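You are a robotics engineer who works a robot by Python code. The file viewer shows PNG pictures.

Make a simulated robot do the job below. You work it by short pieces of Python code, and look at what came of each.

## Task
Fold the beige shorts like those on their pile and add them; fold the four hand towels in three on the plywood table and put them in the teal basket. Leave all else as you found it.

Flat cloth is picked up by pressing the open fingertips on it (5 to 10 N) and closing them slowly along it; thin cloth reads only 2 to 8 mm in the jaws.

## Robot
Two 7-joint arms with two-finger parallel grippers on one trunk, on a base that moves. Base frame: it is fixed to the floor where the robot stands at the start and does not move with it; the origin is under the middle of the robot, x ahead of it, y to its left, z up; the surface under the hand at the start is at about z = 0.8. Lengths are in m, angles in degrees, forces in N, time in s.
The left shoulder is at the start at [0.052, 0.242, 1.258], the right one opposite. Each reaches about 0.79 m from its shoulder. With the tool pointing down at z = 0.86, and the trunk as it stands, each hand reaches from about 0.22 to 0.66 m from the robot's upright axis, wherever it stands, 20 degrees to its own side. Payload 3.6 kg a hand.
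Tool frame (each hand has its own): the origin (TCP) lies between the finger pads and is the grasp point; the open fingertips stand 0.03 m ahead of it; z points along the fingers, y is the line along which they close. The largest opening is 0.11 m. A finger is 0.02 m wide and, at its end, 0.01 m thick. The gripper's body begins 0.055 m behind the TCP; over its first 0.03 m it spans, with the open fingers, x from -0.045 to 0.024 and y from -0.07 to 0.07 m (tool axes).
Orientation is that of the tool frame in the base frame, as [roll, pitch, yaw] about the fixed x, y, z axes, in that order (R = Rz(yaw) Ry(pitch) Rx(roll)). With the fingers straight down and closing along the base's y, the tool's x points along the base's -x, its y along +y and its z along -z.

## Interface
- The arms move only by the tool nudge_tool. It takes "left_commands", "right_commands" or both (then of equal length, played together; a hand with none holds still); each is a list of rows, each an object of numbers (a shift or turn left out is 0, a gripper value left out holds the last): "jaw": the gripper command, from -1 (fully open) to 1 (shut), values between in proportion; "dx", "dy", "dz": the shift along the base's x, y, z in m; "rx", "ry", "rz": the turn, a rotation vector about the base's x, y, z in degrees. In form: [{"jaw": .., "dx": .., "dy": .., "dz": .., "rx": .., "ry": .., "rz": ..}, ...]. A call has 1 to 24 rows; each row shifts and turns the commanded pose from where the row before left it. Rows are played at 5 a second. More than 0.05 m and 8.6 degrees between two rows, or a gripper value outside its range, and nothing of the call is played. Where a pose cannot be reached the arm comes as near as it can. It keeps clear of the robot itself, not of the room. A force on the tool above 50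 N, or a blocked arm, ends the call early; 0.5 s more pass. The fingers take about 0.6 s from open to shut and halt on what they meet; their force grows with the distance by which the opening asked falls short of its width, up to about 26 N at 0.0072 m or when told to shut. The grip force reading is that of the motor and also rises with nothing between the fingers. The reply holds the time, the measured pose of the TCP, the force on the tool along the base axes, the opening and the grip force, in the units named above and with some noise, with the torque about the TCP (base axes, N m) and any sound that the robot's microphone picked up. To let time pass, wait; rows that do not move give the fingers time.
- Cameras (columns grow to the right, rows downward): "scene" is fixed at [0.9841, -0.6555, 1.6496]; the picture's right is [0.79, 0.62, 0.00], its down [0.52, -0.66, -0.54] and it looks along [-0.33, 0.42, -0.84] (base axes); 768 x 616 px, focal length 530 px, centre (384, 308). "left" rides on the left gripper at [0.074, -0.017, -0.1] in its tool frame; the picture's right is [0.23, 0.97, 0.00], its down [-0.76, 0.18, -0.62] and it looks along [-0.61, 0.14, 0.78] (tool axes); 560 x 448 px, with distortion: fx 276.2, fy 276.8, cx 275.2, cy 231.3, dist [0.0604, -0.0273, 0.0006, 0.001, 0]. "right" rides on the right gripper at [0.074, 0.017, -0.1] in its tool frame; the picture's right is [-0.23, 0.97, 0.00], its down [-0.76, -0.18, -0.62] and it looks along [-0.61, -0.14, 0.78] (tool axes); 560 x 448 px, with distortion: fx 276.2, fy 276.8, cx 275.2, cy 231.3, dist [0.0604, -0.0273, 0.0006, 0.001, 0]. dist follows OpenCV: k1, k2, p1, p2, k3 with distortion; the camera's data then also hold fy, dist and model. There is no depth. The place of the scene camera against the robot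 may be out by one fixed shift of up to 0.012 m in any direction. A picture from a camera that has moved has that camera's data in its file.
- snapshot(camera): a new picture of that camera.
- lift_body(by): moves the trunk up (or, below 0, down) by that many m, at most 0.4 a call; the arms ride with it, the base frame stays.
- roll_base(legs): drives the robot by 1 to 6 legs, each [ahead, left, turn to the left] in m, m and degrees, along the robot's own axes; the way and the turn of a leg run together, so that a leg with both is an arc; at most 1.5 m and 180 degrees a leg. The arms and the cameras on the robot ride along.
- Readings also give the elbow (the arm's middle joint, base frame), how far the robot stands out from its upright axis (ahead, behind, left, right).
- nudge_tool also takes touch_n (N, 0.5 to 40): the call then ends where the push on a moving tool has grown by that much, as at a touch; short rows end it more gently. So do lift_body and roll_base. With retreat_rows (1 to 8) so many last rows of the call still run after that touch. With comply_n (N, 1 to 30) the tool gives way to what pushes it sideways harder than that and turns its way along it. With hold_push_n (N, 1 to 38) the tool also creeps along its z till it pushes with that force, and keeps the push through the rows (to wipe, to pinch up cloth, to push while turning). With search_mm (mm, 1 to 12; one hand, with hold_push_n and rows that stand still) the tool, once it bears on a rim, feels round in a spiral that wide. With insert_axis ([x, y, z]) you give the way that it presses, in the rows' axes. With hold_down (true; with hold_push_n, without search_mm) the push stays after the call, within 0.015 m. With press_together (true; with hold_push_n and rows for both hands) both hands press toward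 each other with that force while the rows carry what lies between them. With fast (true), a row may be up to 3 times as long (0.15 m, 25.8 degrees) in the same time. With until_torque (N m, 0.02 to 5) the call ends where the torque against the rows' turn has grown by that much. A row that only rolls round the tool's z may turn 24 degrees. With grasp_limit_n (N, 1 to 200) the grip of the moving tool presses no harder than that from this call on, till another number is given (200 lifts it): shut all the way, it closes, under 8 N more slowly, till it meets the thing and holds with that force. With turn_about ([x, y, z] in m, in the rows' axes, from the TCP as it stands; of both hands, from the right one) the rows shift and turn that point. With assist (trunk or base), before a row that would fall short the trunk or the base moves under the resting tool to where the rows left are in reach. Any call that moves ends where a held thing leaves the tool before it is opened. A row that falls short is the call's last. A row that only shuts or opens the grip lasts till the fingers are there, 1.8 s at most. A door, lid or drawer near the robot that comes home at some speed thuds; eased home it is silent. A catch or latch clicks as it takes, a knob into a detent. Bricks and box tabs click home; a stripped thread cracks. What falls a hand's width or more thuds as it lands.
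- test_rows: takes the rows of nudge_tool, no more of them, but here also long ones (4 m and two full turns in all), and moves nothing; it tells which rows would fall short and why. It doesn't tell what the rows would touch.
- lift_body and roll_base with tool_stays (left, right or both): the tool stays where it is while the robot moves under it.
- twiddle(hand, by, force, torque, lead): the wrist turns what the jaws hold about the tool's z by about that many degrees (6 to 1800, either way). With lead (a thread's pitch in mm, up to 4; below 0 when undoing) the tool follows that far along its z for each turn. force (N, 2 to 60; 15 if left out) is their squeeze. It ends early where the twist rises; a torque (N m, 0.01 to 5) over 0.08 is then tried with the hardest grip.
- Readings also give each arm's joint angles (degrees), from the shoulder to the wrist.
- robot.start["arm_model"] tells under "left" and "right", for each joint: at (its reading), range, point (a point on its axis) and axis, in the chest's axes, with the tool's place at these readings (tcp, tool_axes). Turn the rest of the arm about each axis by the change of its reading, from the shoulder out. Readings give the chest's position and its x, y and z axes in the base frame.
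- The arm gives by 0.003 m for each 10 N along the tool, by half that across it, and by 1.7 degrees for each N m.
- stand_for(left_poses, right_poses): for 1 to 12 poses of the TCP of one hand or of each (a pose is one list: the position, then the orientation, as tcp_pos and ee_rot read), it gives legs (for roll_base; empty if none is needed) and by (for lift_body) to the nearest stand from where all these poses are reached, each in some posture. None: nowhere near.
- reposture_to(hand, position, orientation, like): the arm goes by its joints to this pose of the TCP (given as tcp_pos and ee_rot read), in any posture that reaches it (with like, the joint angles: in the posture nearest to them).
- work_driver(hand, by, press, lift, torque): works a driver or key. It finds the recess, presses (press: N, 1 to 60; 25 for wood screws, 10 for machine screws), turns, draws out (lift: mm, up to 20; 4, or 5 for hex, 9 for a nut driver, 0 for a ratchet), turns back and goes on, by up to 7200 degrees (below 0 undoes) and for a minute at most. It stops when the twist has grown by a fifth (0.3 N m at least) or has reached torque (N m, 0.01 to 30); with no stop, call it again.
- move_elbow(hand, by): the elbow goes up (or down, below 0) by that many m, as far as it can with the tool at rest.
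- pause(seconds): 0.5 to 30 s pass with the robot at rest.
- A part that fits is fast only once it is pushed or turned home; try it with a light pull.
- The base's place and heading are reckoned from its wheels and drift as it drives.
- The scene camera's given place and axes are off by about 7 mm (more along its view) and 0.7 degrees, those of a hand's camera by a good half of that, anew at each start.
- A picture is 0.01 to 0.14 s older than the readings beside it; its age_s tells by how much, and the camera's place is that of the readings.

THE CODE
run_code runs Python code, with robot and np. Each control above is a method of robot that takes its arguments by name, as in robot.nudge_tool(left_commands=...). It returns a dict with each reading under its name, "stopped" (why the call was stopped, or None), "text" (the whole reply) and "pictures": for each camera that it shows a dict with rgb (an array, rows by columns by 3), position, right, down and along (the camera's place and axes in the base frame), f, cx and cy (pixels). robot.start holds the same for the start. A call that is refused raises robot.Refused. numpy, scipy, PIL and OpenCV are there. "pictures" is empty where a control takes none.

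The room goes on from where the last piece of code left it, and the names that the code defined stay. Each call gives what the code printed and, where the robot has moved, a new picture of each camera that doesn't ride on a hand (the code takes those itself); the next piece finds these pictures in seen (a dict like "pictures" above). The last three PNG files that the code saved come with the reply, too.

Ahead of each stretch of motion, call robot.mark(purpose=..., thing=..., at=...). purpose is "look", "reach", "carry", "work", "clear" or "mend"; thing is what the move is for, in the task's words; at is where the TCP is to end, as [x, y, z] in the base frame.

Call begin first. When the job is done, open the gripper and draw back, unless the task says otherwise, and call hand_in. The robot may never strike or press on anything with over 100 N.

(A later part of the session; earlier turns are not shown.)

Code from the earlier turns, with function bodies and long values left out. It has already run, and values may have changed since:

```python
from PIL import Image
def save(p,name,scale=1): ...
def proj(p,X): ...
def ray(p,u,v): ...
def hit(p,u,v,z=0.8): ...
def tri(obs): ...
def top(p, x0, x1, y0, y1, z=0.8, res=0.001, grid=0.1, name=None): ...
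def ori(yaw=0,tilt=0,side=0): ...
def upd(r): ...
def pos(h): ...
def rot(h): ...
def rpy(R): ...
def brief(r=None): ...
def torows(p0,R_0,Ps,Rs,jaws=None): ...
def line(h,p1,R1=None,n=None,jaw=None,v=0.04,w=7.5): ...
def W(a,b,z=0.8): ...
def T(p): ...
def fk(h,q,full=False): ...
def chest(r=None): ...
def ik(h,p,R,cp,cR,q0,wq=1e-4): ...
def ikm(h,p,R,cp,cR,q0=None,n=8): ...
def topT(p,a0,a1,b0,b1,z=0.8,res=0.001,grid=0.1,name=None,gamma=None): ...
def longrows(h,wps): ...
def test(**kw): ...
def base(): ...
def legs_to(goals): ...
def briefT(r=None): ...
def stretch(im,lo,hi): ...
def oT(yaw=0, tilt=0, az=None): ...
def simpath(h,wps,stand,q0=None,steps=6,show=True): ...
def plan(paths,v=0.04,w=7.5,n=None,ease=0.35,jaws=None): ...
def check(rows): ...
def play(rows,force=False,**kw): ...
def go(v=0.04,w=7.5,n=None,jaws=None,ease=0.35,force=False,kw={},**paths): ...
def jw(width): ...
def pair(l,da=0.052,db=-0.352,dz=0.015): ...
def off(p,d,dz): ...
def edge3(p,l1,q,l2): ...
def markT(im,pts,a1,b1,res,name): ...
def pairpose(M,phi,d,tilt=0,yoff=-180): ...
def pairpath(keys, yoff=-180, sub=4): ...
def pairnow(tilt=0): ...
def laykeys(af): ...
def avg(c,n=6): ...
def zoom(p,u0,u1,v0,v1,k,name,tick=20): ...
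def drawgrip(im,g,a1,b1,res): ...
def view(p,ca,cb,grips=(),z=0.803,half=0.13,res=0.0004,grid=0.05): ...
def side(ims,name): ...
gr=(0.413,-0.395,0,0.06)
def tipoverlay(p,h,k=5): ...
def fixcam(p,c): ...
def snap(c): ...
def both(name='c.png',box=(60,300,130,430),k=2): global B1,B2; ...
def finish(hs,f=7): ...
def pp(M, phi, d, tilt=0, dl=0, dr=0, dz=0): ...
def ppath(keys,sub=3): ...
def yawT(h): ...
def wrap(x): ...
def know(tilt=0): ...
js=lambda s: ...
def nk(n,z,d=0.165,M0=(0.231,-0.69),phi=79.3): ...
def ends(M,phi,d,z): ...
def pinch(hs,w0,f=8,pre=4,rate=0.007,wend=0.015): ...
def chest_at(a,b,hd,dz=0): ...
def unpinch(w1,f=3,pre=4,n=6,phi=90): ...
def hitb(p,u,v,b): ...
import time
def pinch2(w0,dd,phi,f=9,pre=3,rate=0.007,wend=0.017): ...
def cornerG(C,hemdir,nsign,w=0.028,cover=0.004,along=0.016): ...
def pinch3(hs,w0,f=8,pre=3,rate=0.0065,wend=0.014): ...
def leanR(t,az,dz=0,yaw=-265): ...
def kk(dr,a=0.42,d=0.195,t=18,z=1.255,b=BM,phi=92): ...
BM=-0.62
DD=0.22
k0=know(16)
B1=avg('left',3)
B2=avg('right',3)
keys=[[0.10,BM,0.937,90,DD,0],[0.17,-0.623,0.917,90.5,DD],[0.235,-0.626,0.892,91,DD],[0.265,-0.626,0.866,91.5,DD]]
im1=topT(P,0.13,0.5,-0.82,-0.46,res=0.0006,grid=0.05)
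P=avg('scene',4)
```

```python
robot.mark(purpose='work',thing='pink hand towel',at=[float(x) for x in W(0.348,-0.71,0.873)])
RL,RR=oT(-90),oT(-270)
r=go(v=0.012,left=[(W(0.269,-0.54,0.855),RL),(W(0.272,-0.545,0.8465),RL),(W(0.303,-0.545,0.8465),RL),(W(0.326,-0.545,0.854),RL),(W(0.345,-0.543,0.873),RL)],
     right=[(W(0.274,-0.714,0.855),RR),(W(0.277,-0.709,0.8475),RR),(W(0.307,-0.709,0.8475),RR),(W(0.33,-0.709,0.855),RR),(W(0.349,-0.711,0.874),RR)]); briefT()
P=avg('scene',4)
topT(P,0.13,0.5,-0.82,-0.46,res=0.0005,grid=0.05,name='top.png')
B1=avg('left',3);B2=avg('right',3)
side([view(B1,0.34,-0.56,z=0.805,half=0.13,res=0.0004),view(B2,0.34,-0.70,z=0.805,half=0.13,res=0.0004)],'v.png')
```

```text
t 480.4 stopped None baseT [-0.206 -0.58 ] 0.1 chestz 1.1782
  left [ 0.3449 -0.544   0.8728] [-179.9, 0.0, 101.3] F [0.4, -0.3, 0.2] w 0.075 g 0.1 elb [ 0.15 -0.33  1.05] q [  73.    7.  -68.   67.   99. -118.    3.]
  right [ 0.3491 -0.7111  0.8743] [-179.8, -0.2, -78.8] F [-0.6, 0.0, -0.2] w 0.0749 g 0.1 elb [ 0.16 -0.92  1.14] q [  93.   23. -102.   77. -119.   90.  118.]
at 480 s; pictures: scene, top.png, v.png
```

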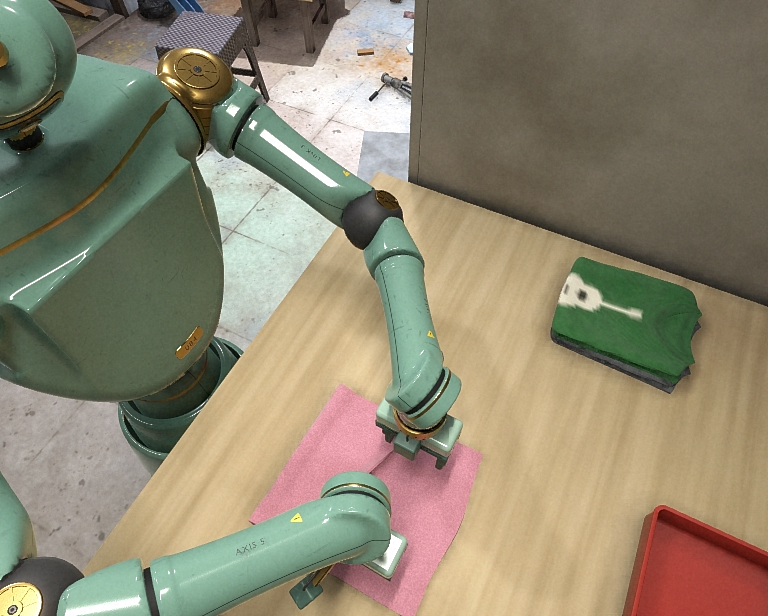

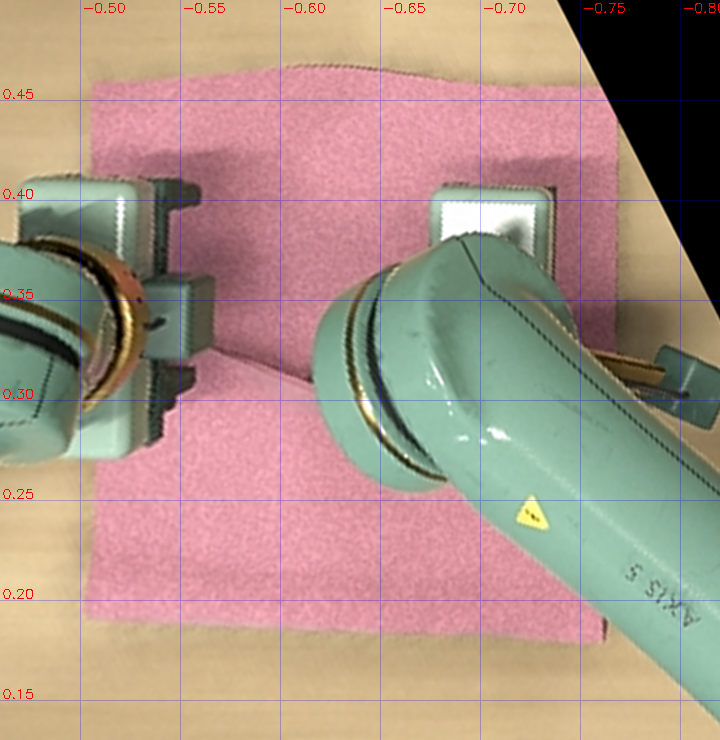

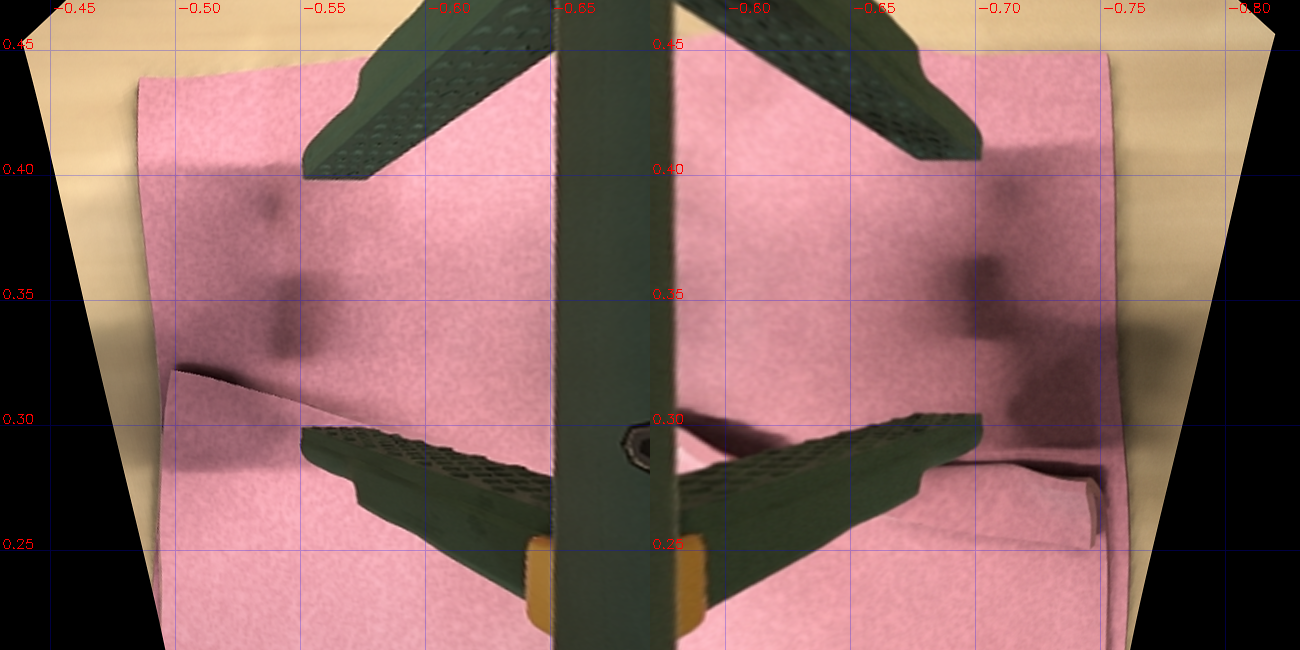

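```python
robot.mark(purpose='mend',thing='pink hand towel',at=[float(x) for x in W(0.352,-0.715,0.872)])
lp=[(0.37,-0.53,0.872),(0.39,-0.518,0.87),(0.405,-0.51,0.867),(0.412,-0.506,0.864),(0.415,-0.505,0.862),(0.416,-0.505,0.86)]
rp=[(0.30,-0.692,0.868),(0.279,-0.684,0.855),(0.281,-0.684,0.8437),(0.314,-0.694,0.8445),(0.335,-0.705,0.852),(0.353,-0.715,0.872)]
r=go(v=0.013,jaws={'left':jw(0.036)},left=[(W(*p),RL) for p in lp],right=[(W(*p),RR) for p in rp]); briefT()
P=avg('scene',4)
topT(P,0.13,0.5,-0.82,-0.46,res=0.0005,grid=0.05,name='top.png')
B1=avg('left',3);B2=avg('right',3)
side([view(B1,0.37,-0.55,[(0.416,-0.505,-90,0.036)],z=0.803,half=0.13,res=0.0004),view(B2,0.34,-0.70,z=0.805,half=0.13,res=0.0004)],'v.png')
```

```text
t 484.1 stopped None baseT [-0.206 -0.58 ] 0.1 chestz 1.1776
  left [ 0.4158 -0.5044  0.8606] [-179.7, 0.1, 101.3] F [-0.1, -0.2, 0.1] w 0.0361 g 0.1 elb [ 0.16 -0.37  1.08] q [  78.   -0.  -64.   38.   91. -107.  -22.]
  right [ 0.3529 -0.7147  0.8719] [180.0, -0.1, -78.8] F [-0.4, -0.1, -0.3] w 0.0749 g 0.1 elb [ 0.16 -0.92  1.14] q [  94.   23. -103.   76. -117.   89.  117.]
at 484 s; pictures: scene, top.png, v.png
```

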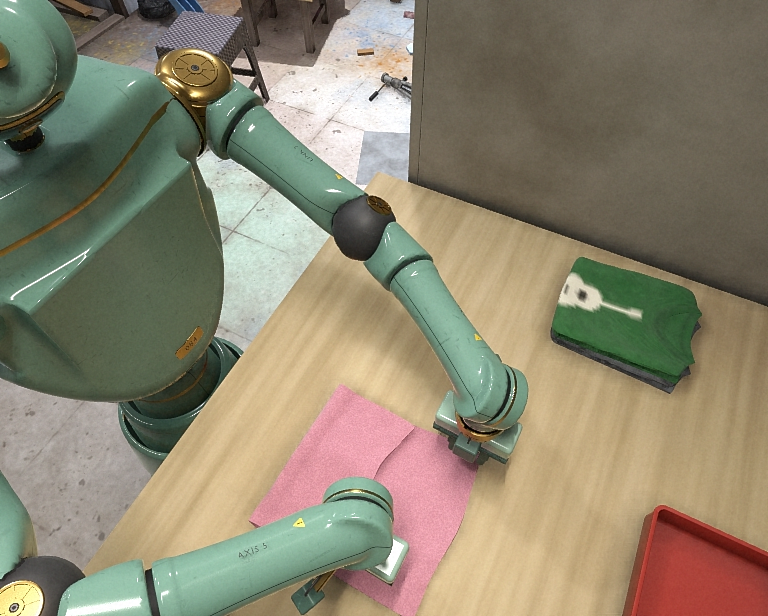

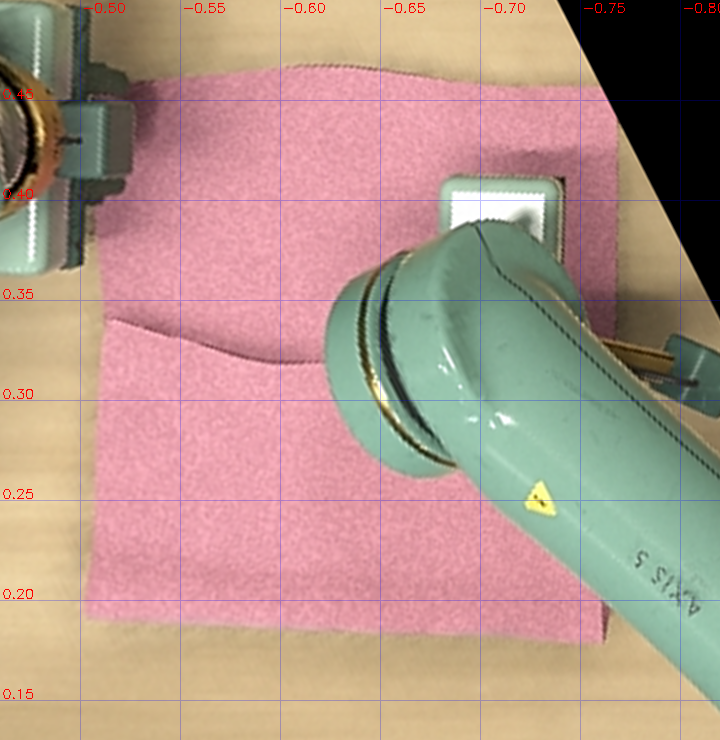

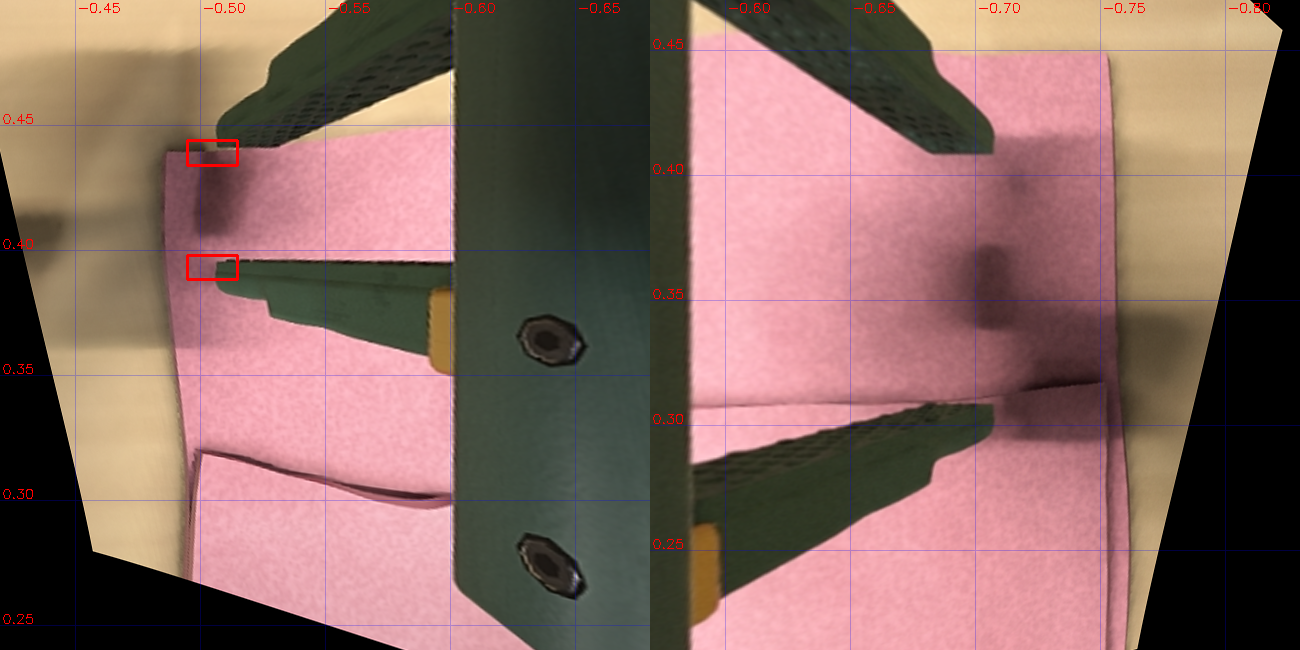

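```python
robot.mark(purpose='reach',thing='pink hand towel',at=[float(x) for x in W(0.425,-0.734,0.834)])
r=go(v=0.016,jaws={'right':jw(0.036)},left=[(W(0.416,-0.505,0.855),RL),(W(0.416,-0.505,0.846),RL),(W(0.416,-0.505,0.837),RL)],right=[(W(0.405,-0.73,0.868),RR),(W(0.424,-0.734,0.852),RR),(W(0.4245,-0.734,0.837),RR)]); briefT()
B1=avg('left',3);B2=avg('right',3)
side([view(B1,0.416,-0.51,[(0.416,-0.505,-90,0.036)],z=0.803,half=0.06,res=0.0003),view(B2,0.42,-0.73,[(0.4245,-0.734,-90,0.036)],z=0.803,half=0.06,res=0.0003)],'v.png')
r=pinch(['left','right'],0.036,pre=3); briefT()
both('c.png',box=(100,280,170,390),k=3)
P=avg('scene',4)
topT(P,0.13,0.5,-0.82,-0.46,res=0.0005,grid=0.05,name='top.png')
```

```text
t 486.1 stopped None baseT [-0.206 -0.58 ] 0.1 chestz 1.1776
  left [ 0.416  -0.5051  0.8364] [179.9, -0.1, 100.9] F [0.3, -0.4, -0.3] w 0.0361 g 0.1 elb [ 0.16 -0.38  1.07] q [  77.   -2.  -64.   33.   88. -102.  -27.]
  right [ 0.4247 -0.7346  0.8369] [-179.8, 0.1, -78.7] F [-0.4, 0.0, -0.3] w 0.0359 g 0.1 elb [ 0.17 -0.85  1.11] q [  88.   11. -102.   41. -112.   86.   96.]
t 493.3 stopped None baseT [-0.206 -0.58 ] 0.1 chestz 1.1776
  left [ 0.4155 -0.5049  0.832 ] [179.5, -0.2, 100.9] F [-1.5, -1.0, 7.8] w 0.0059 g 4.9 elb [ 0.16 -0.38  1.07] q [  76.   -3.  -64.   32.   87. -101.  -28.]
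  right [ 0.4237 -0.7335  0.8336] [179.8, 0.1, -78.5] F [-2.3, -0.1, 9.2] w 0.0042 g 26.1 elb [ 0.17 -0.85  1.11] q [  88.   10. -102.   39. -111.   87.   94.]
at 493 s; pictures: scene, v.png, c.png, top.png
```

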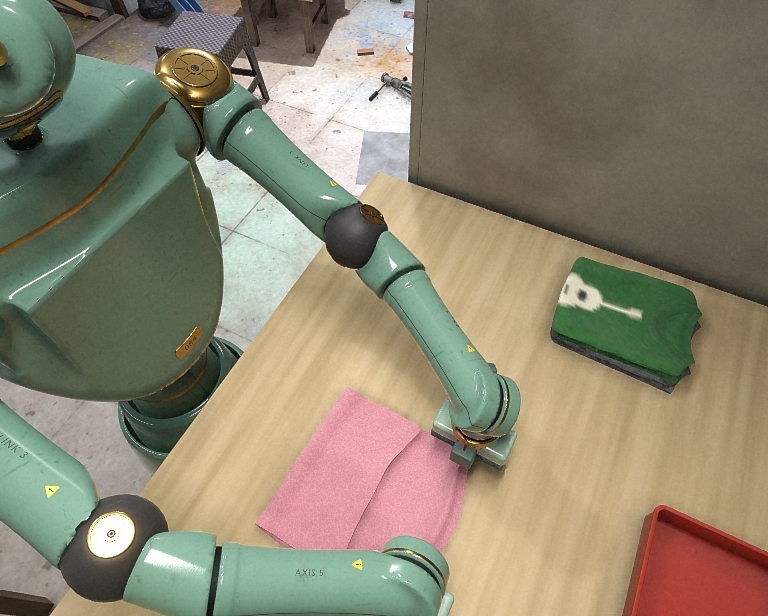

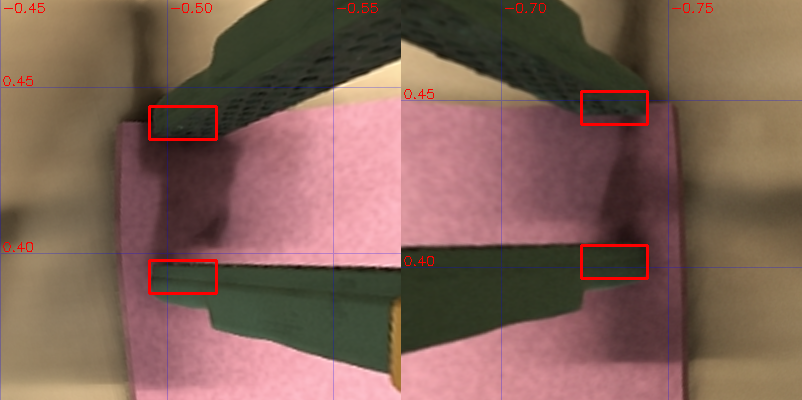

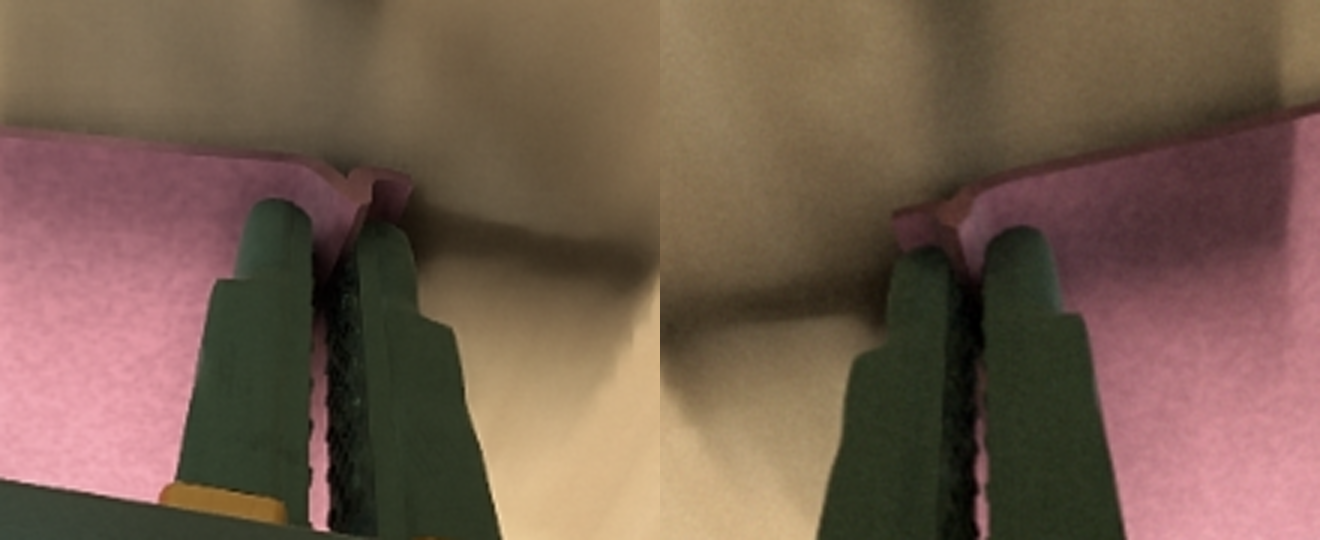

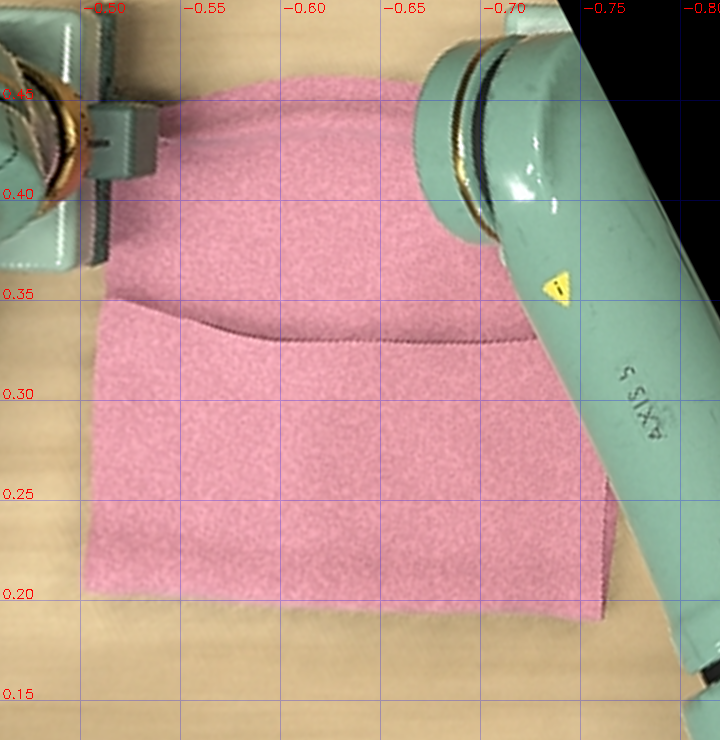

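```python
robot.mark(purpose='work',thing='pink hand towel',at=[float(x) for x in W(0.24,-0.733,0.866)])
lp=[(0.405,-0.505,0.875),(0.336,-0.505,0.912),(0.276,-0.505,0.897),(0.249,-0.505,0.869)]
rp=[(0.413,-0.733,0.877),(0.335,-0.733,0.917),(0.27,-0.733,0.899),(0.24,-0.733,0.869)]
r=go(v=0.022,ease=0.5,jaws={'left':1.0,'right':1.0},left=[(W(*p),RL) for p in lp],right=[(W(*p),RR) for p in rp]); briefT()
P=avg('scene',3)
im1=topT(P,0.13,0.38,-0.82,-0.46,res=0.0006,grid=0.05)
if not r['stopped']:
    robot.mark(purpose='clear',thing='pink hand towel',at=[float(x) for x in W(0.22,-0.731,0.868)])
    r=go(n=4,ease=0,jaws={h:(lambda x: jw(0.015+0.07*x)) for h in ('left','right')},left=[(W(0.229,-0.507,0.868),oT(-91))],right=[(W(0.22,-0.731,0.868),oT(-271))]); briefT()
P=avg('scene',4)
side([im1,topT(P,0.13,0.38,-0.82,-0.46,res=0.0006,grid=0.05)],'top.png')
both('c.png',box=(40,330,100,460),k=2)
side([view(B1,0.24,-0.55,z=0.812,half=0.11,res=0.00035),view(B2,0.24,-0.69,z=0.812,half=0.11,res=0.00035)],'v.png')
```

```text
t 496.3 stopped None baseT [-0.206 -0.58 ] 0.1 chestz 1.1774
  left [ 0.2493 -0.5053  0.8648] [-179.9, 0.3, 101.3] F [0.6, -0.4, -0.1] w 0.0055 g 4.8 elb [ 0.12 -0.25  1.02] q [  67.   22.  -71.   99.  104. -123.   22.]
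  right [ 0.2405 -0.7346  0.8652] [-180.0, 0.1, -78.9] F [-0.1, 0.2, 0.0] w 0.0042 g 25.6 elb [ 0.13 -0.99  1.14] q [  93.   38. -104.  108. -127.   88.  137.]
t 497.9 stopped None baseT [-0.206 -0.58 ] 0.1 chestz 1.1774
  left [ 0.2291 -0.5073  0.8676] [-179.7, -0.2, 100.5] F [0.1, 0.0, -0.4] w 0.0846 g 0.1 elb [ 0.12 -0.24  1.03] q [  67.   24.  -73.  104.  106. -123.   26.]
  right [ 0.2203 -0.7307  0.8677] [-179.9, 0.2, -79.9] F [-0.3, 0.1, -0.2] w 0.0849 g 0.1 elb [ 0.13 -0.99  1.14] q [  92.   38. -104.  113. -129.   90.  141.]
at 498 s; pictures: scene, top.png, c.png, v.png
```

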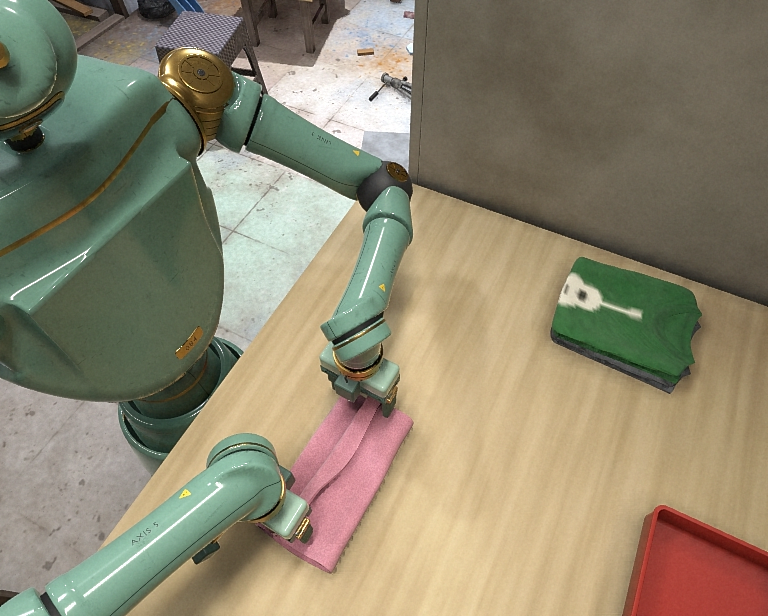

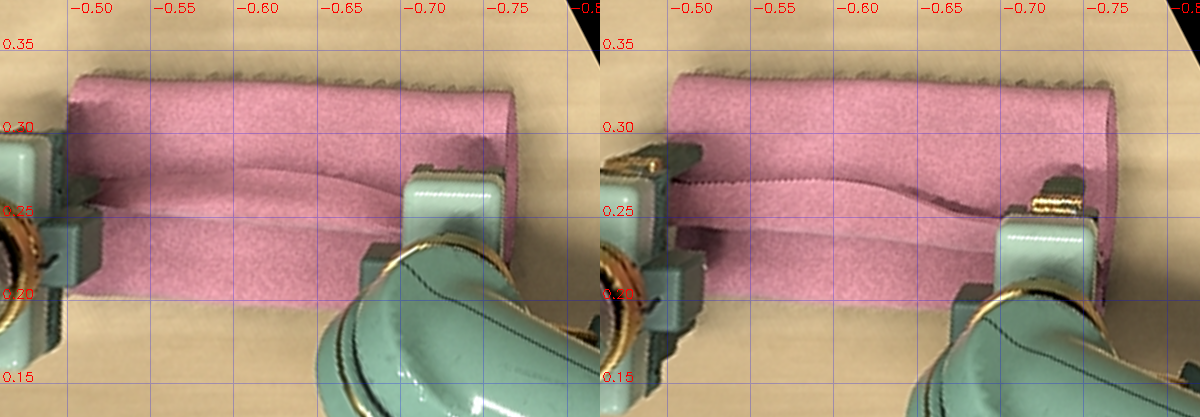

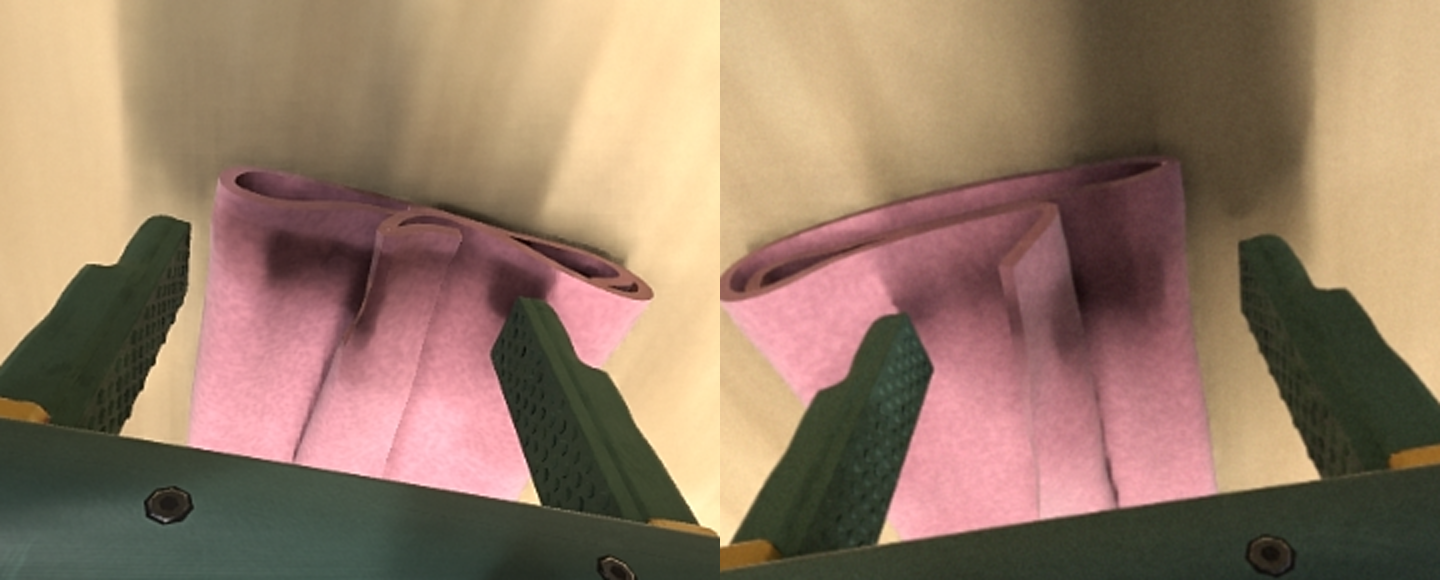

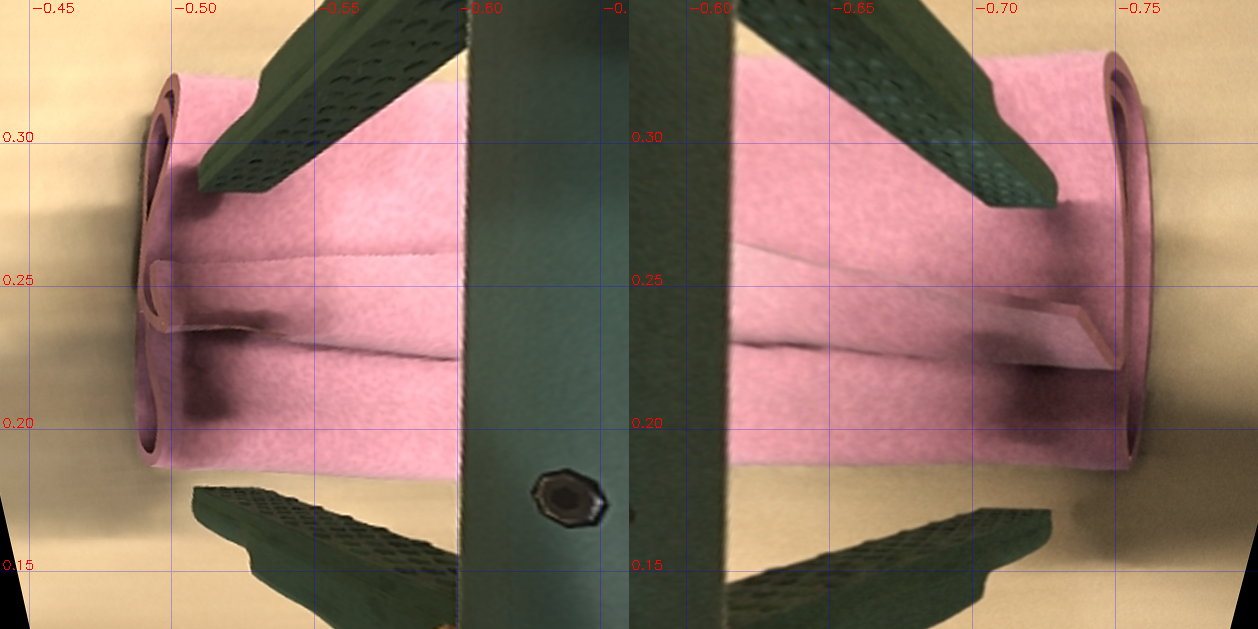

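```python
robot.mark(purpose='work',thing='pink hand towel',at=[float(x) for x in W(0.148,-0.70,0.875)])
RL,RR=oT(-91),oT(-271)
lp=[(0.227,-0.535,0.857),(0.224,-0.542,0.848),(0.192,-0.542,0.8478),(0.169,-0.542,0.855),(0.152,-0.542,0.875)]
rp=[(0.221,-0.704,0.858),(0.218,-0.698,0.850),(0.187,-0.698,0.8495),(0.165,-0.698,0.856),(0.148,-0.698,0.875)]
r=go(v=0.012,left=[(W(*p),RL) for p in lp],right=[(W(*p),RR) for p in rp]); briefT()
P=avg('scene',4)
topT(P,0.1,0.4,-0.82,-0.44,name='top.png',res=0.0005,grid=0.05)
both('c.png',box=(40,330,0,560),k=1.3)
side([view(B1,0.25,-0.56,z=0.812,half=0.11,res=0.00035),view(B2,0.25,-0.69,z=0.812,half=0.11,res=0.00035)],'v.png')
```

```text
t 500.7 stopped None baseT [-0.206 -0.58 ] 0.1 chestz 1.1782
  left [ 0.1519 -0.5419  0.8757] [179.5, 0.1, 100.0] F [0.1, -0.5, 0.0] w 0.0846 g 0.1 elb [ 0.13 -0.26  1.03] q [  69.   21.  -81.  117.  107. -125.   44.]
  right [ 0.1476 -0.6983  0.8754] [-179.7, -0.2, -80.0] F [-0.4, -0.2, -0.2] w 0.0849 g 0.0 elb [ 0.13 -0.98  1.13] q [  92.   35. -105.  126. -135.   94.  156.]
at 501 s; pictures: scene, top.png, c.png, v.png
```

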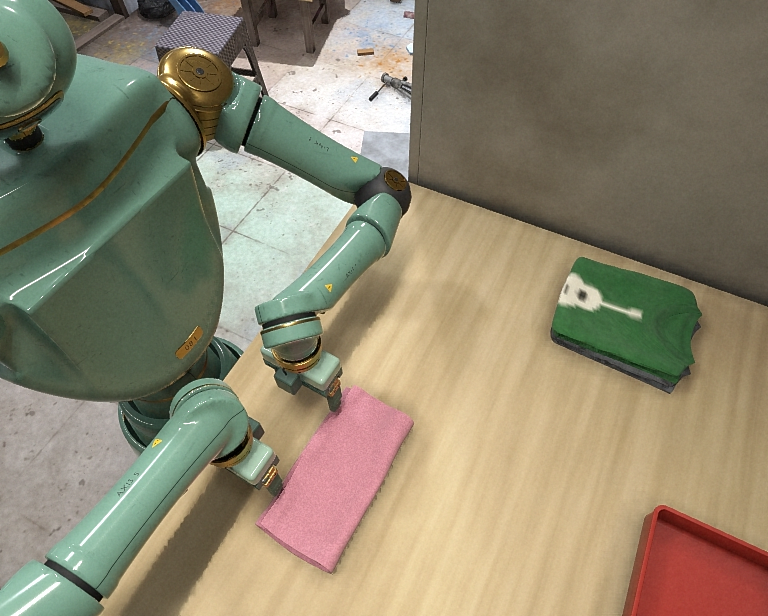

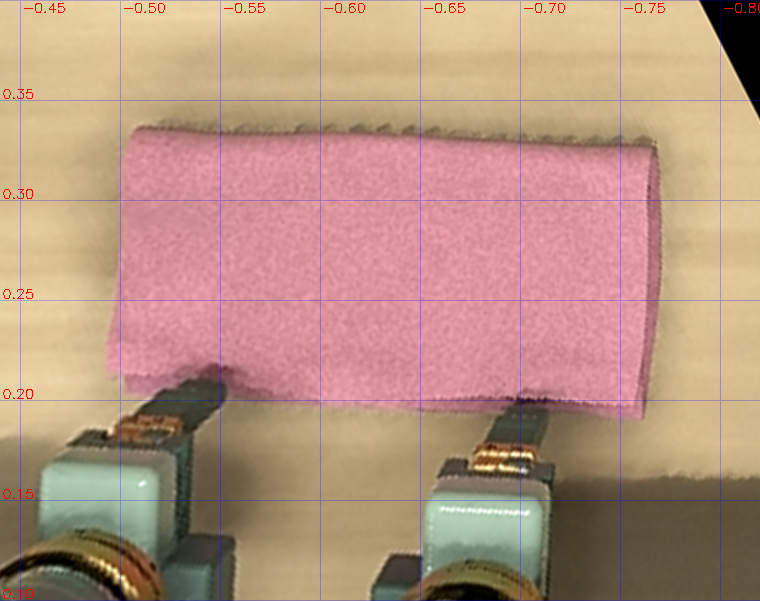

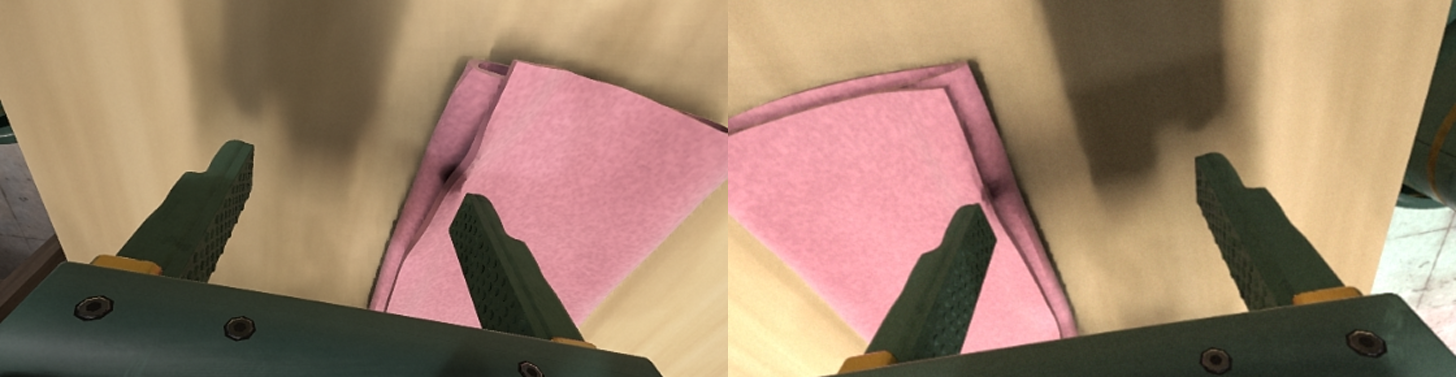

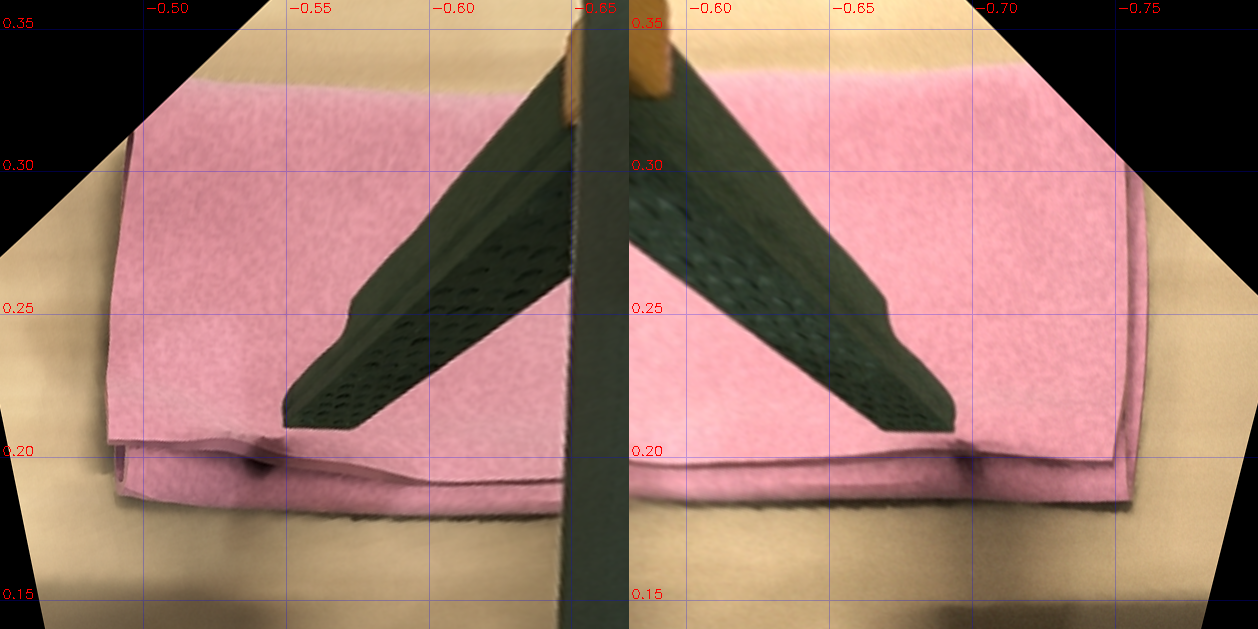

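```python
briefT()
A=avg('left');B=avg('right');C=avg('scene')
Image.fromarray(np.hstack([A['rgb'],B['rgb']])).save('/tmp/h.png')
Image.fromarray(C['rgb']).save('/tmp/s.png')
Image.fromarray(np.hstack([topT(p,0.1,0.42,-0.85,-0.4,z=0.81,res=0.0007,grid=0.05) for p in (A,B,C)])).save('/tmp/t.png')
```

```text
t 500.7 stopped None baseT [-0.206 -0.58 ] 0.1 chestz 1.1782
  left [ 0.1519 -0.5419  0.8757] [179.5, 0.1, 100.0] F [0.1, -0.5, 0.0] w 0.0846 g 0.1 elb [ 0.13 -0.26  1.03] q [  69.   21.  -81.  117.  107. -125.   44.]
  right [ 0.1476 -0.6983  0.8754] [-179.7, -0.2, -80.0] F [-0.4, -0.2, -0.2] w 0.0849 g 0.0 elb [ 0.13 -0.98  1.13] q [  92.   35. -105.  126. -135.   94.  156.]
at 501 s; pictures: h.png, s.png, t.png
```

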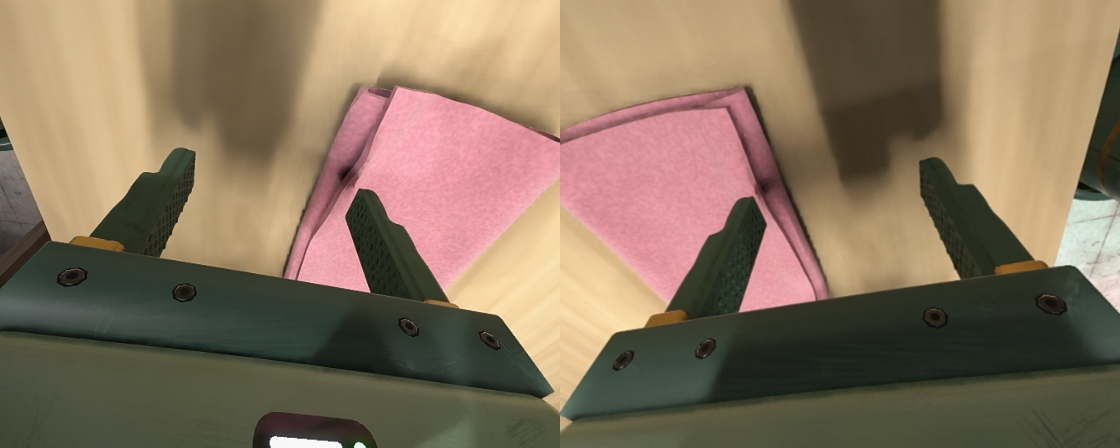

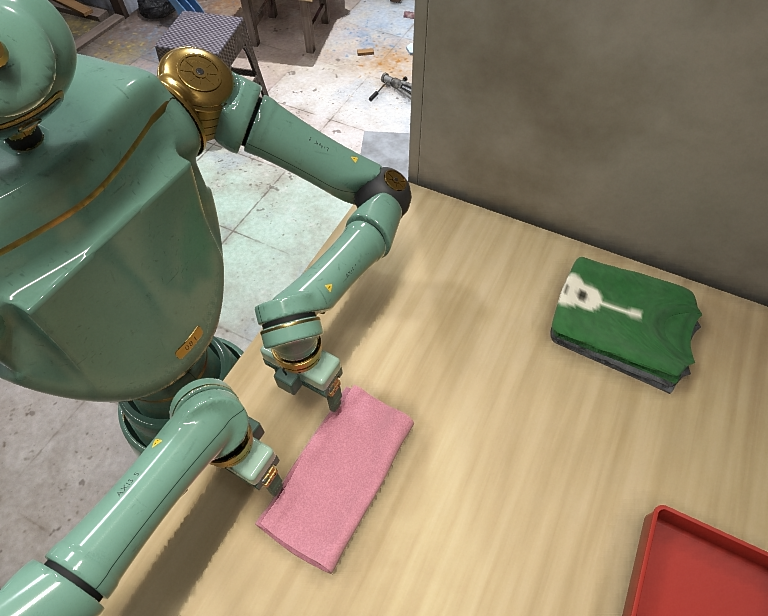

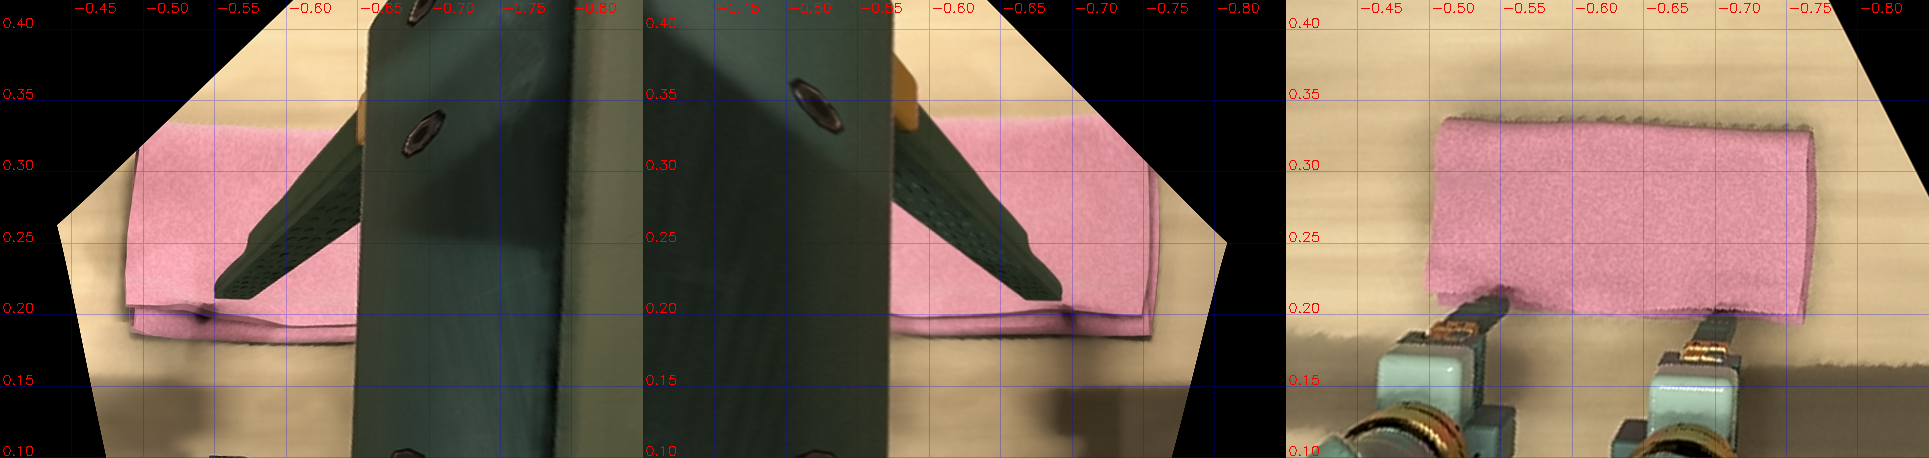

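```python
M=(0.253,-0.622); phi=88.5
robot.mark(purpose='reach',thing='folded pink hand towel',at=[float(x) for x in W(M[0],M[1],0.845)])
keys=[know(),[0.21,M[1],0.895,phi,0.205,0,45,45],ends(M,phi,0.184,0.877),ends(M,phi,0.18,0.86)]
print(np.round(keys,3))
go(v=0.03,jaws={h:(lambda x: jw(0.085-0.033*min(1,1.5*x))) for h in ('left','right')},**ppath(keys))
briefT()
A=avg('left',3);B=avg('right',3)
gr=[(*T(pos(h))[:2],yawT(h),0.052) for h in ('left','right')]
Image.fromarray(np.hstack([view(A,M[0],M[1]+0.09,gr,z=0.81),view(B,M[0],M[1]-0.09,gr,z=0.81)])).save('/tmp/t.png')
```

```text
Traceback (most recent call last):
  File "code181", line 4, in <module>
    print(np.round(keys,3))
          ~~~~~~~~^^^^^^^^
ValueError: setting an array element with a sequence. The requested array has an inhomogeneous shape after 1 dimensions. The detected shape was (4,) + inhomogeneous part.
at 501 s; pictures: none, as the robot has not moved
```

```python
print(np.round(know(),3))
go(v=0.03,jaws={h:(lambda x: jw(0.085-0.033*min(1,1.5*x))) for h in ('left','right')},**ppath(keys))
briefT()
A=avg('left',3);B=avg('right',3)
gr=[(*T(pos(h))[:2],yawT(h),0.052) for h in ('left','right')]
Image.fromarray(np.hstack([view(A,M[0],M[1]+0.09,gr,z=0.81),view(B,M[0],M[1]-0.09,gr,z=0.81)])).save('/tmp/t.png')
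```

```text
[ 0.15  -0.62   0.876 88.407  0.156  0.     0.394  0.394  0.   ]
t 504.2 stopped None baseT [-0.206 -0.58 ] 0.1 chestz 1.1783
  left [ 0.255  -0.5321  0.8599] [-179.8, -0.3, -170.5] F [0.2, -0.1, -0.3] w 0.0511 g 0.0 elb [ 0.15 -0.26  1.06] q [  76.   19.  -83.   94.  104. -110.  107.]
  right [ 0.2512 -0.7116  0.8596] [179.8, -0.1, 10.2] F [-0.3, -0.1, 0.0] w 0.0509 g 0.0 elb [ 0.15 -0.95  1.17] q [ 101.   30. -116.  103. -116.   78.   53.]
at 504 s; pictures: scene, t.png
```

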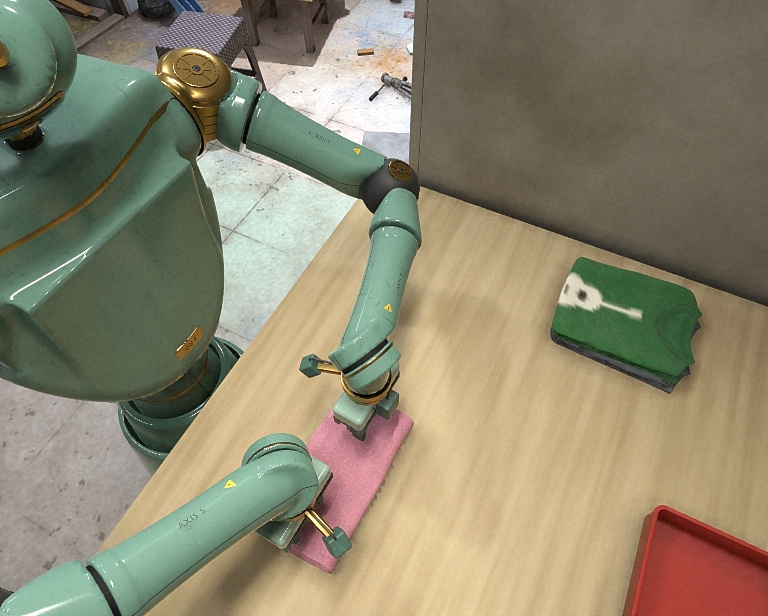

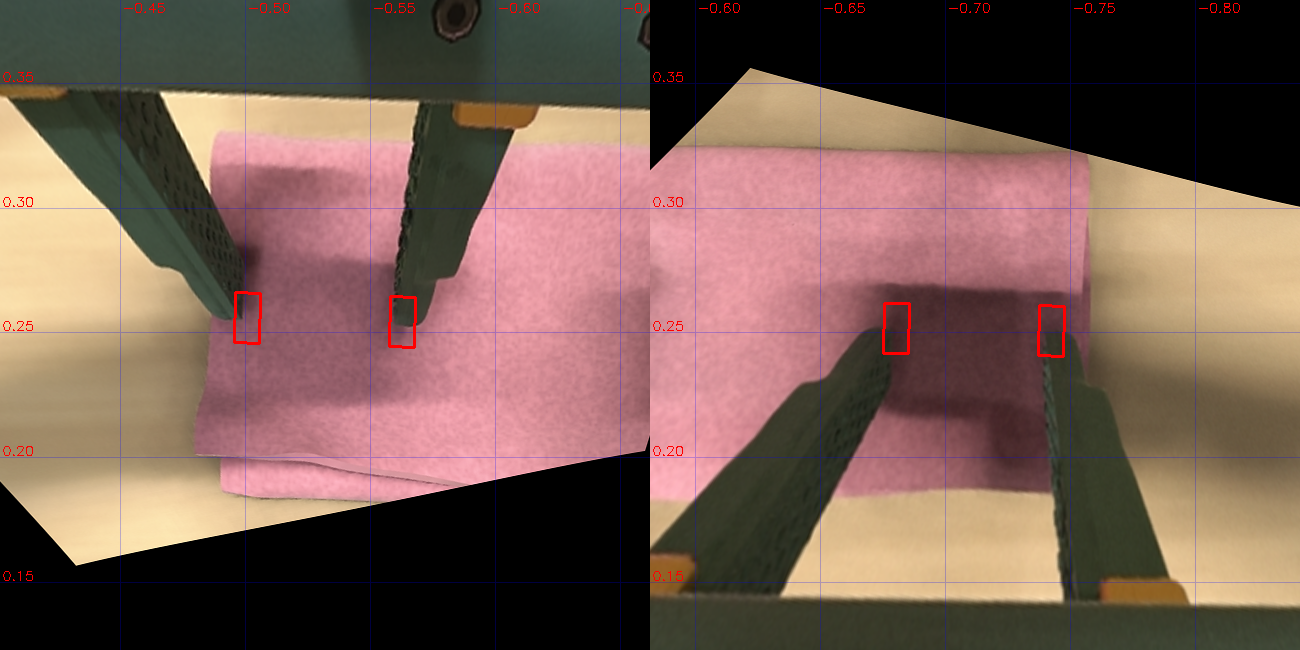

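```python
M=(0.254,-0.621)
go(v=0.012,**ppath([know(),ends(M,phi,0.178,0.845)],sub=1))
pinch2(0.052,0.029,phi)
briefT()
both('/tmp/c.png',box=(40,340,100,460),k=2)
```

```text
t 507.4 stopped None baseT [-0.206 -0.58 ] 0.1 chestz 1.1785
  left [ 0.2557 -0.5475  0.8396] [-179.5, 0.4, -170.1] F [-0.6, -0.7, 10.1] w 0.0131 g 25.5 elb [ 0.15 -0.28  1.05] q [  73.   16.  -84.   91.  100. -108.  106.]
  right [ 0.252  -0.6946  0.8386] [179.9, 0.0, 9.6] F [0.4, 0.3, 9.6] w 0.0122 g 25.4 elb [ 0.16 -0.94  1.15] q [  97.   26. -115.  100. -118.   76.   55.]
at 507 s; pictures: scene, c.png
```

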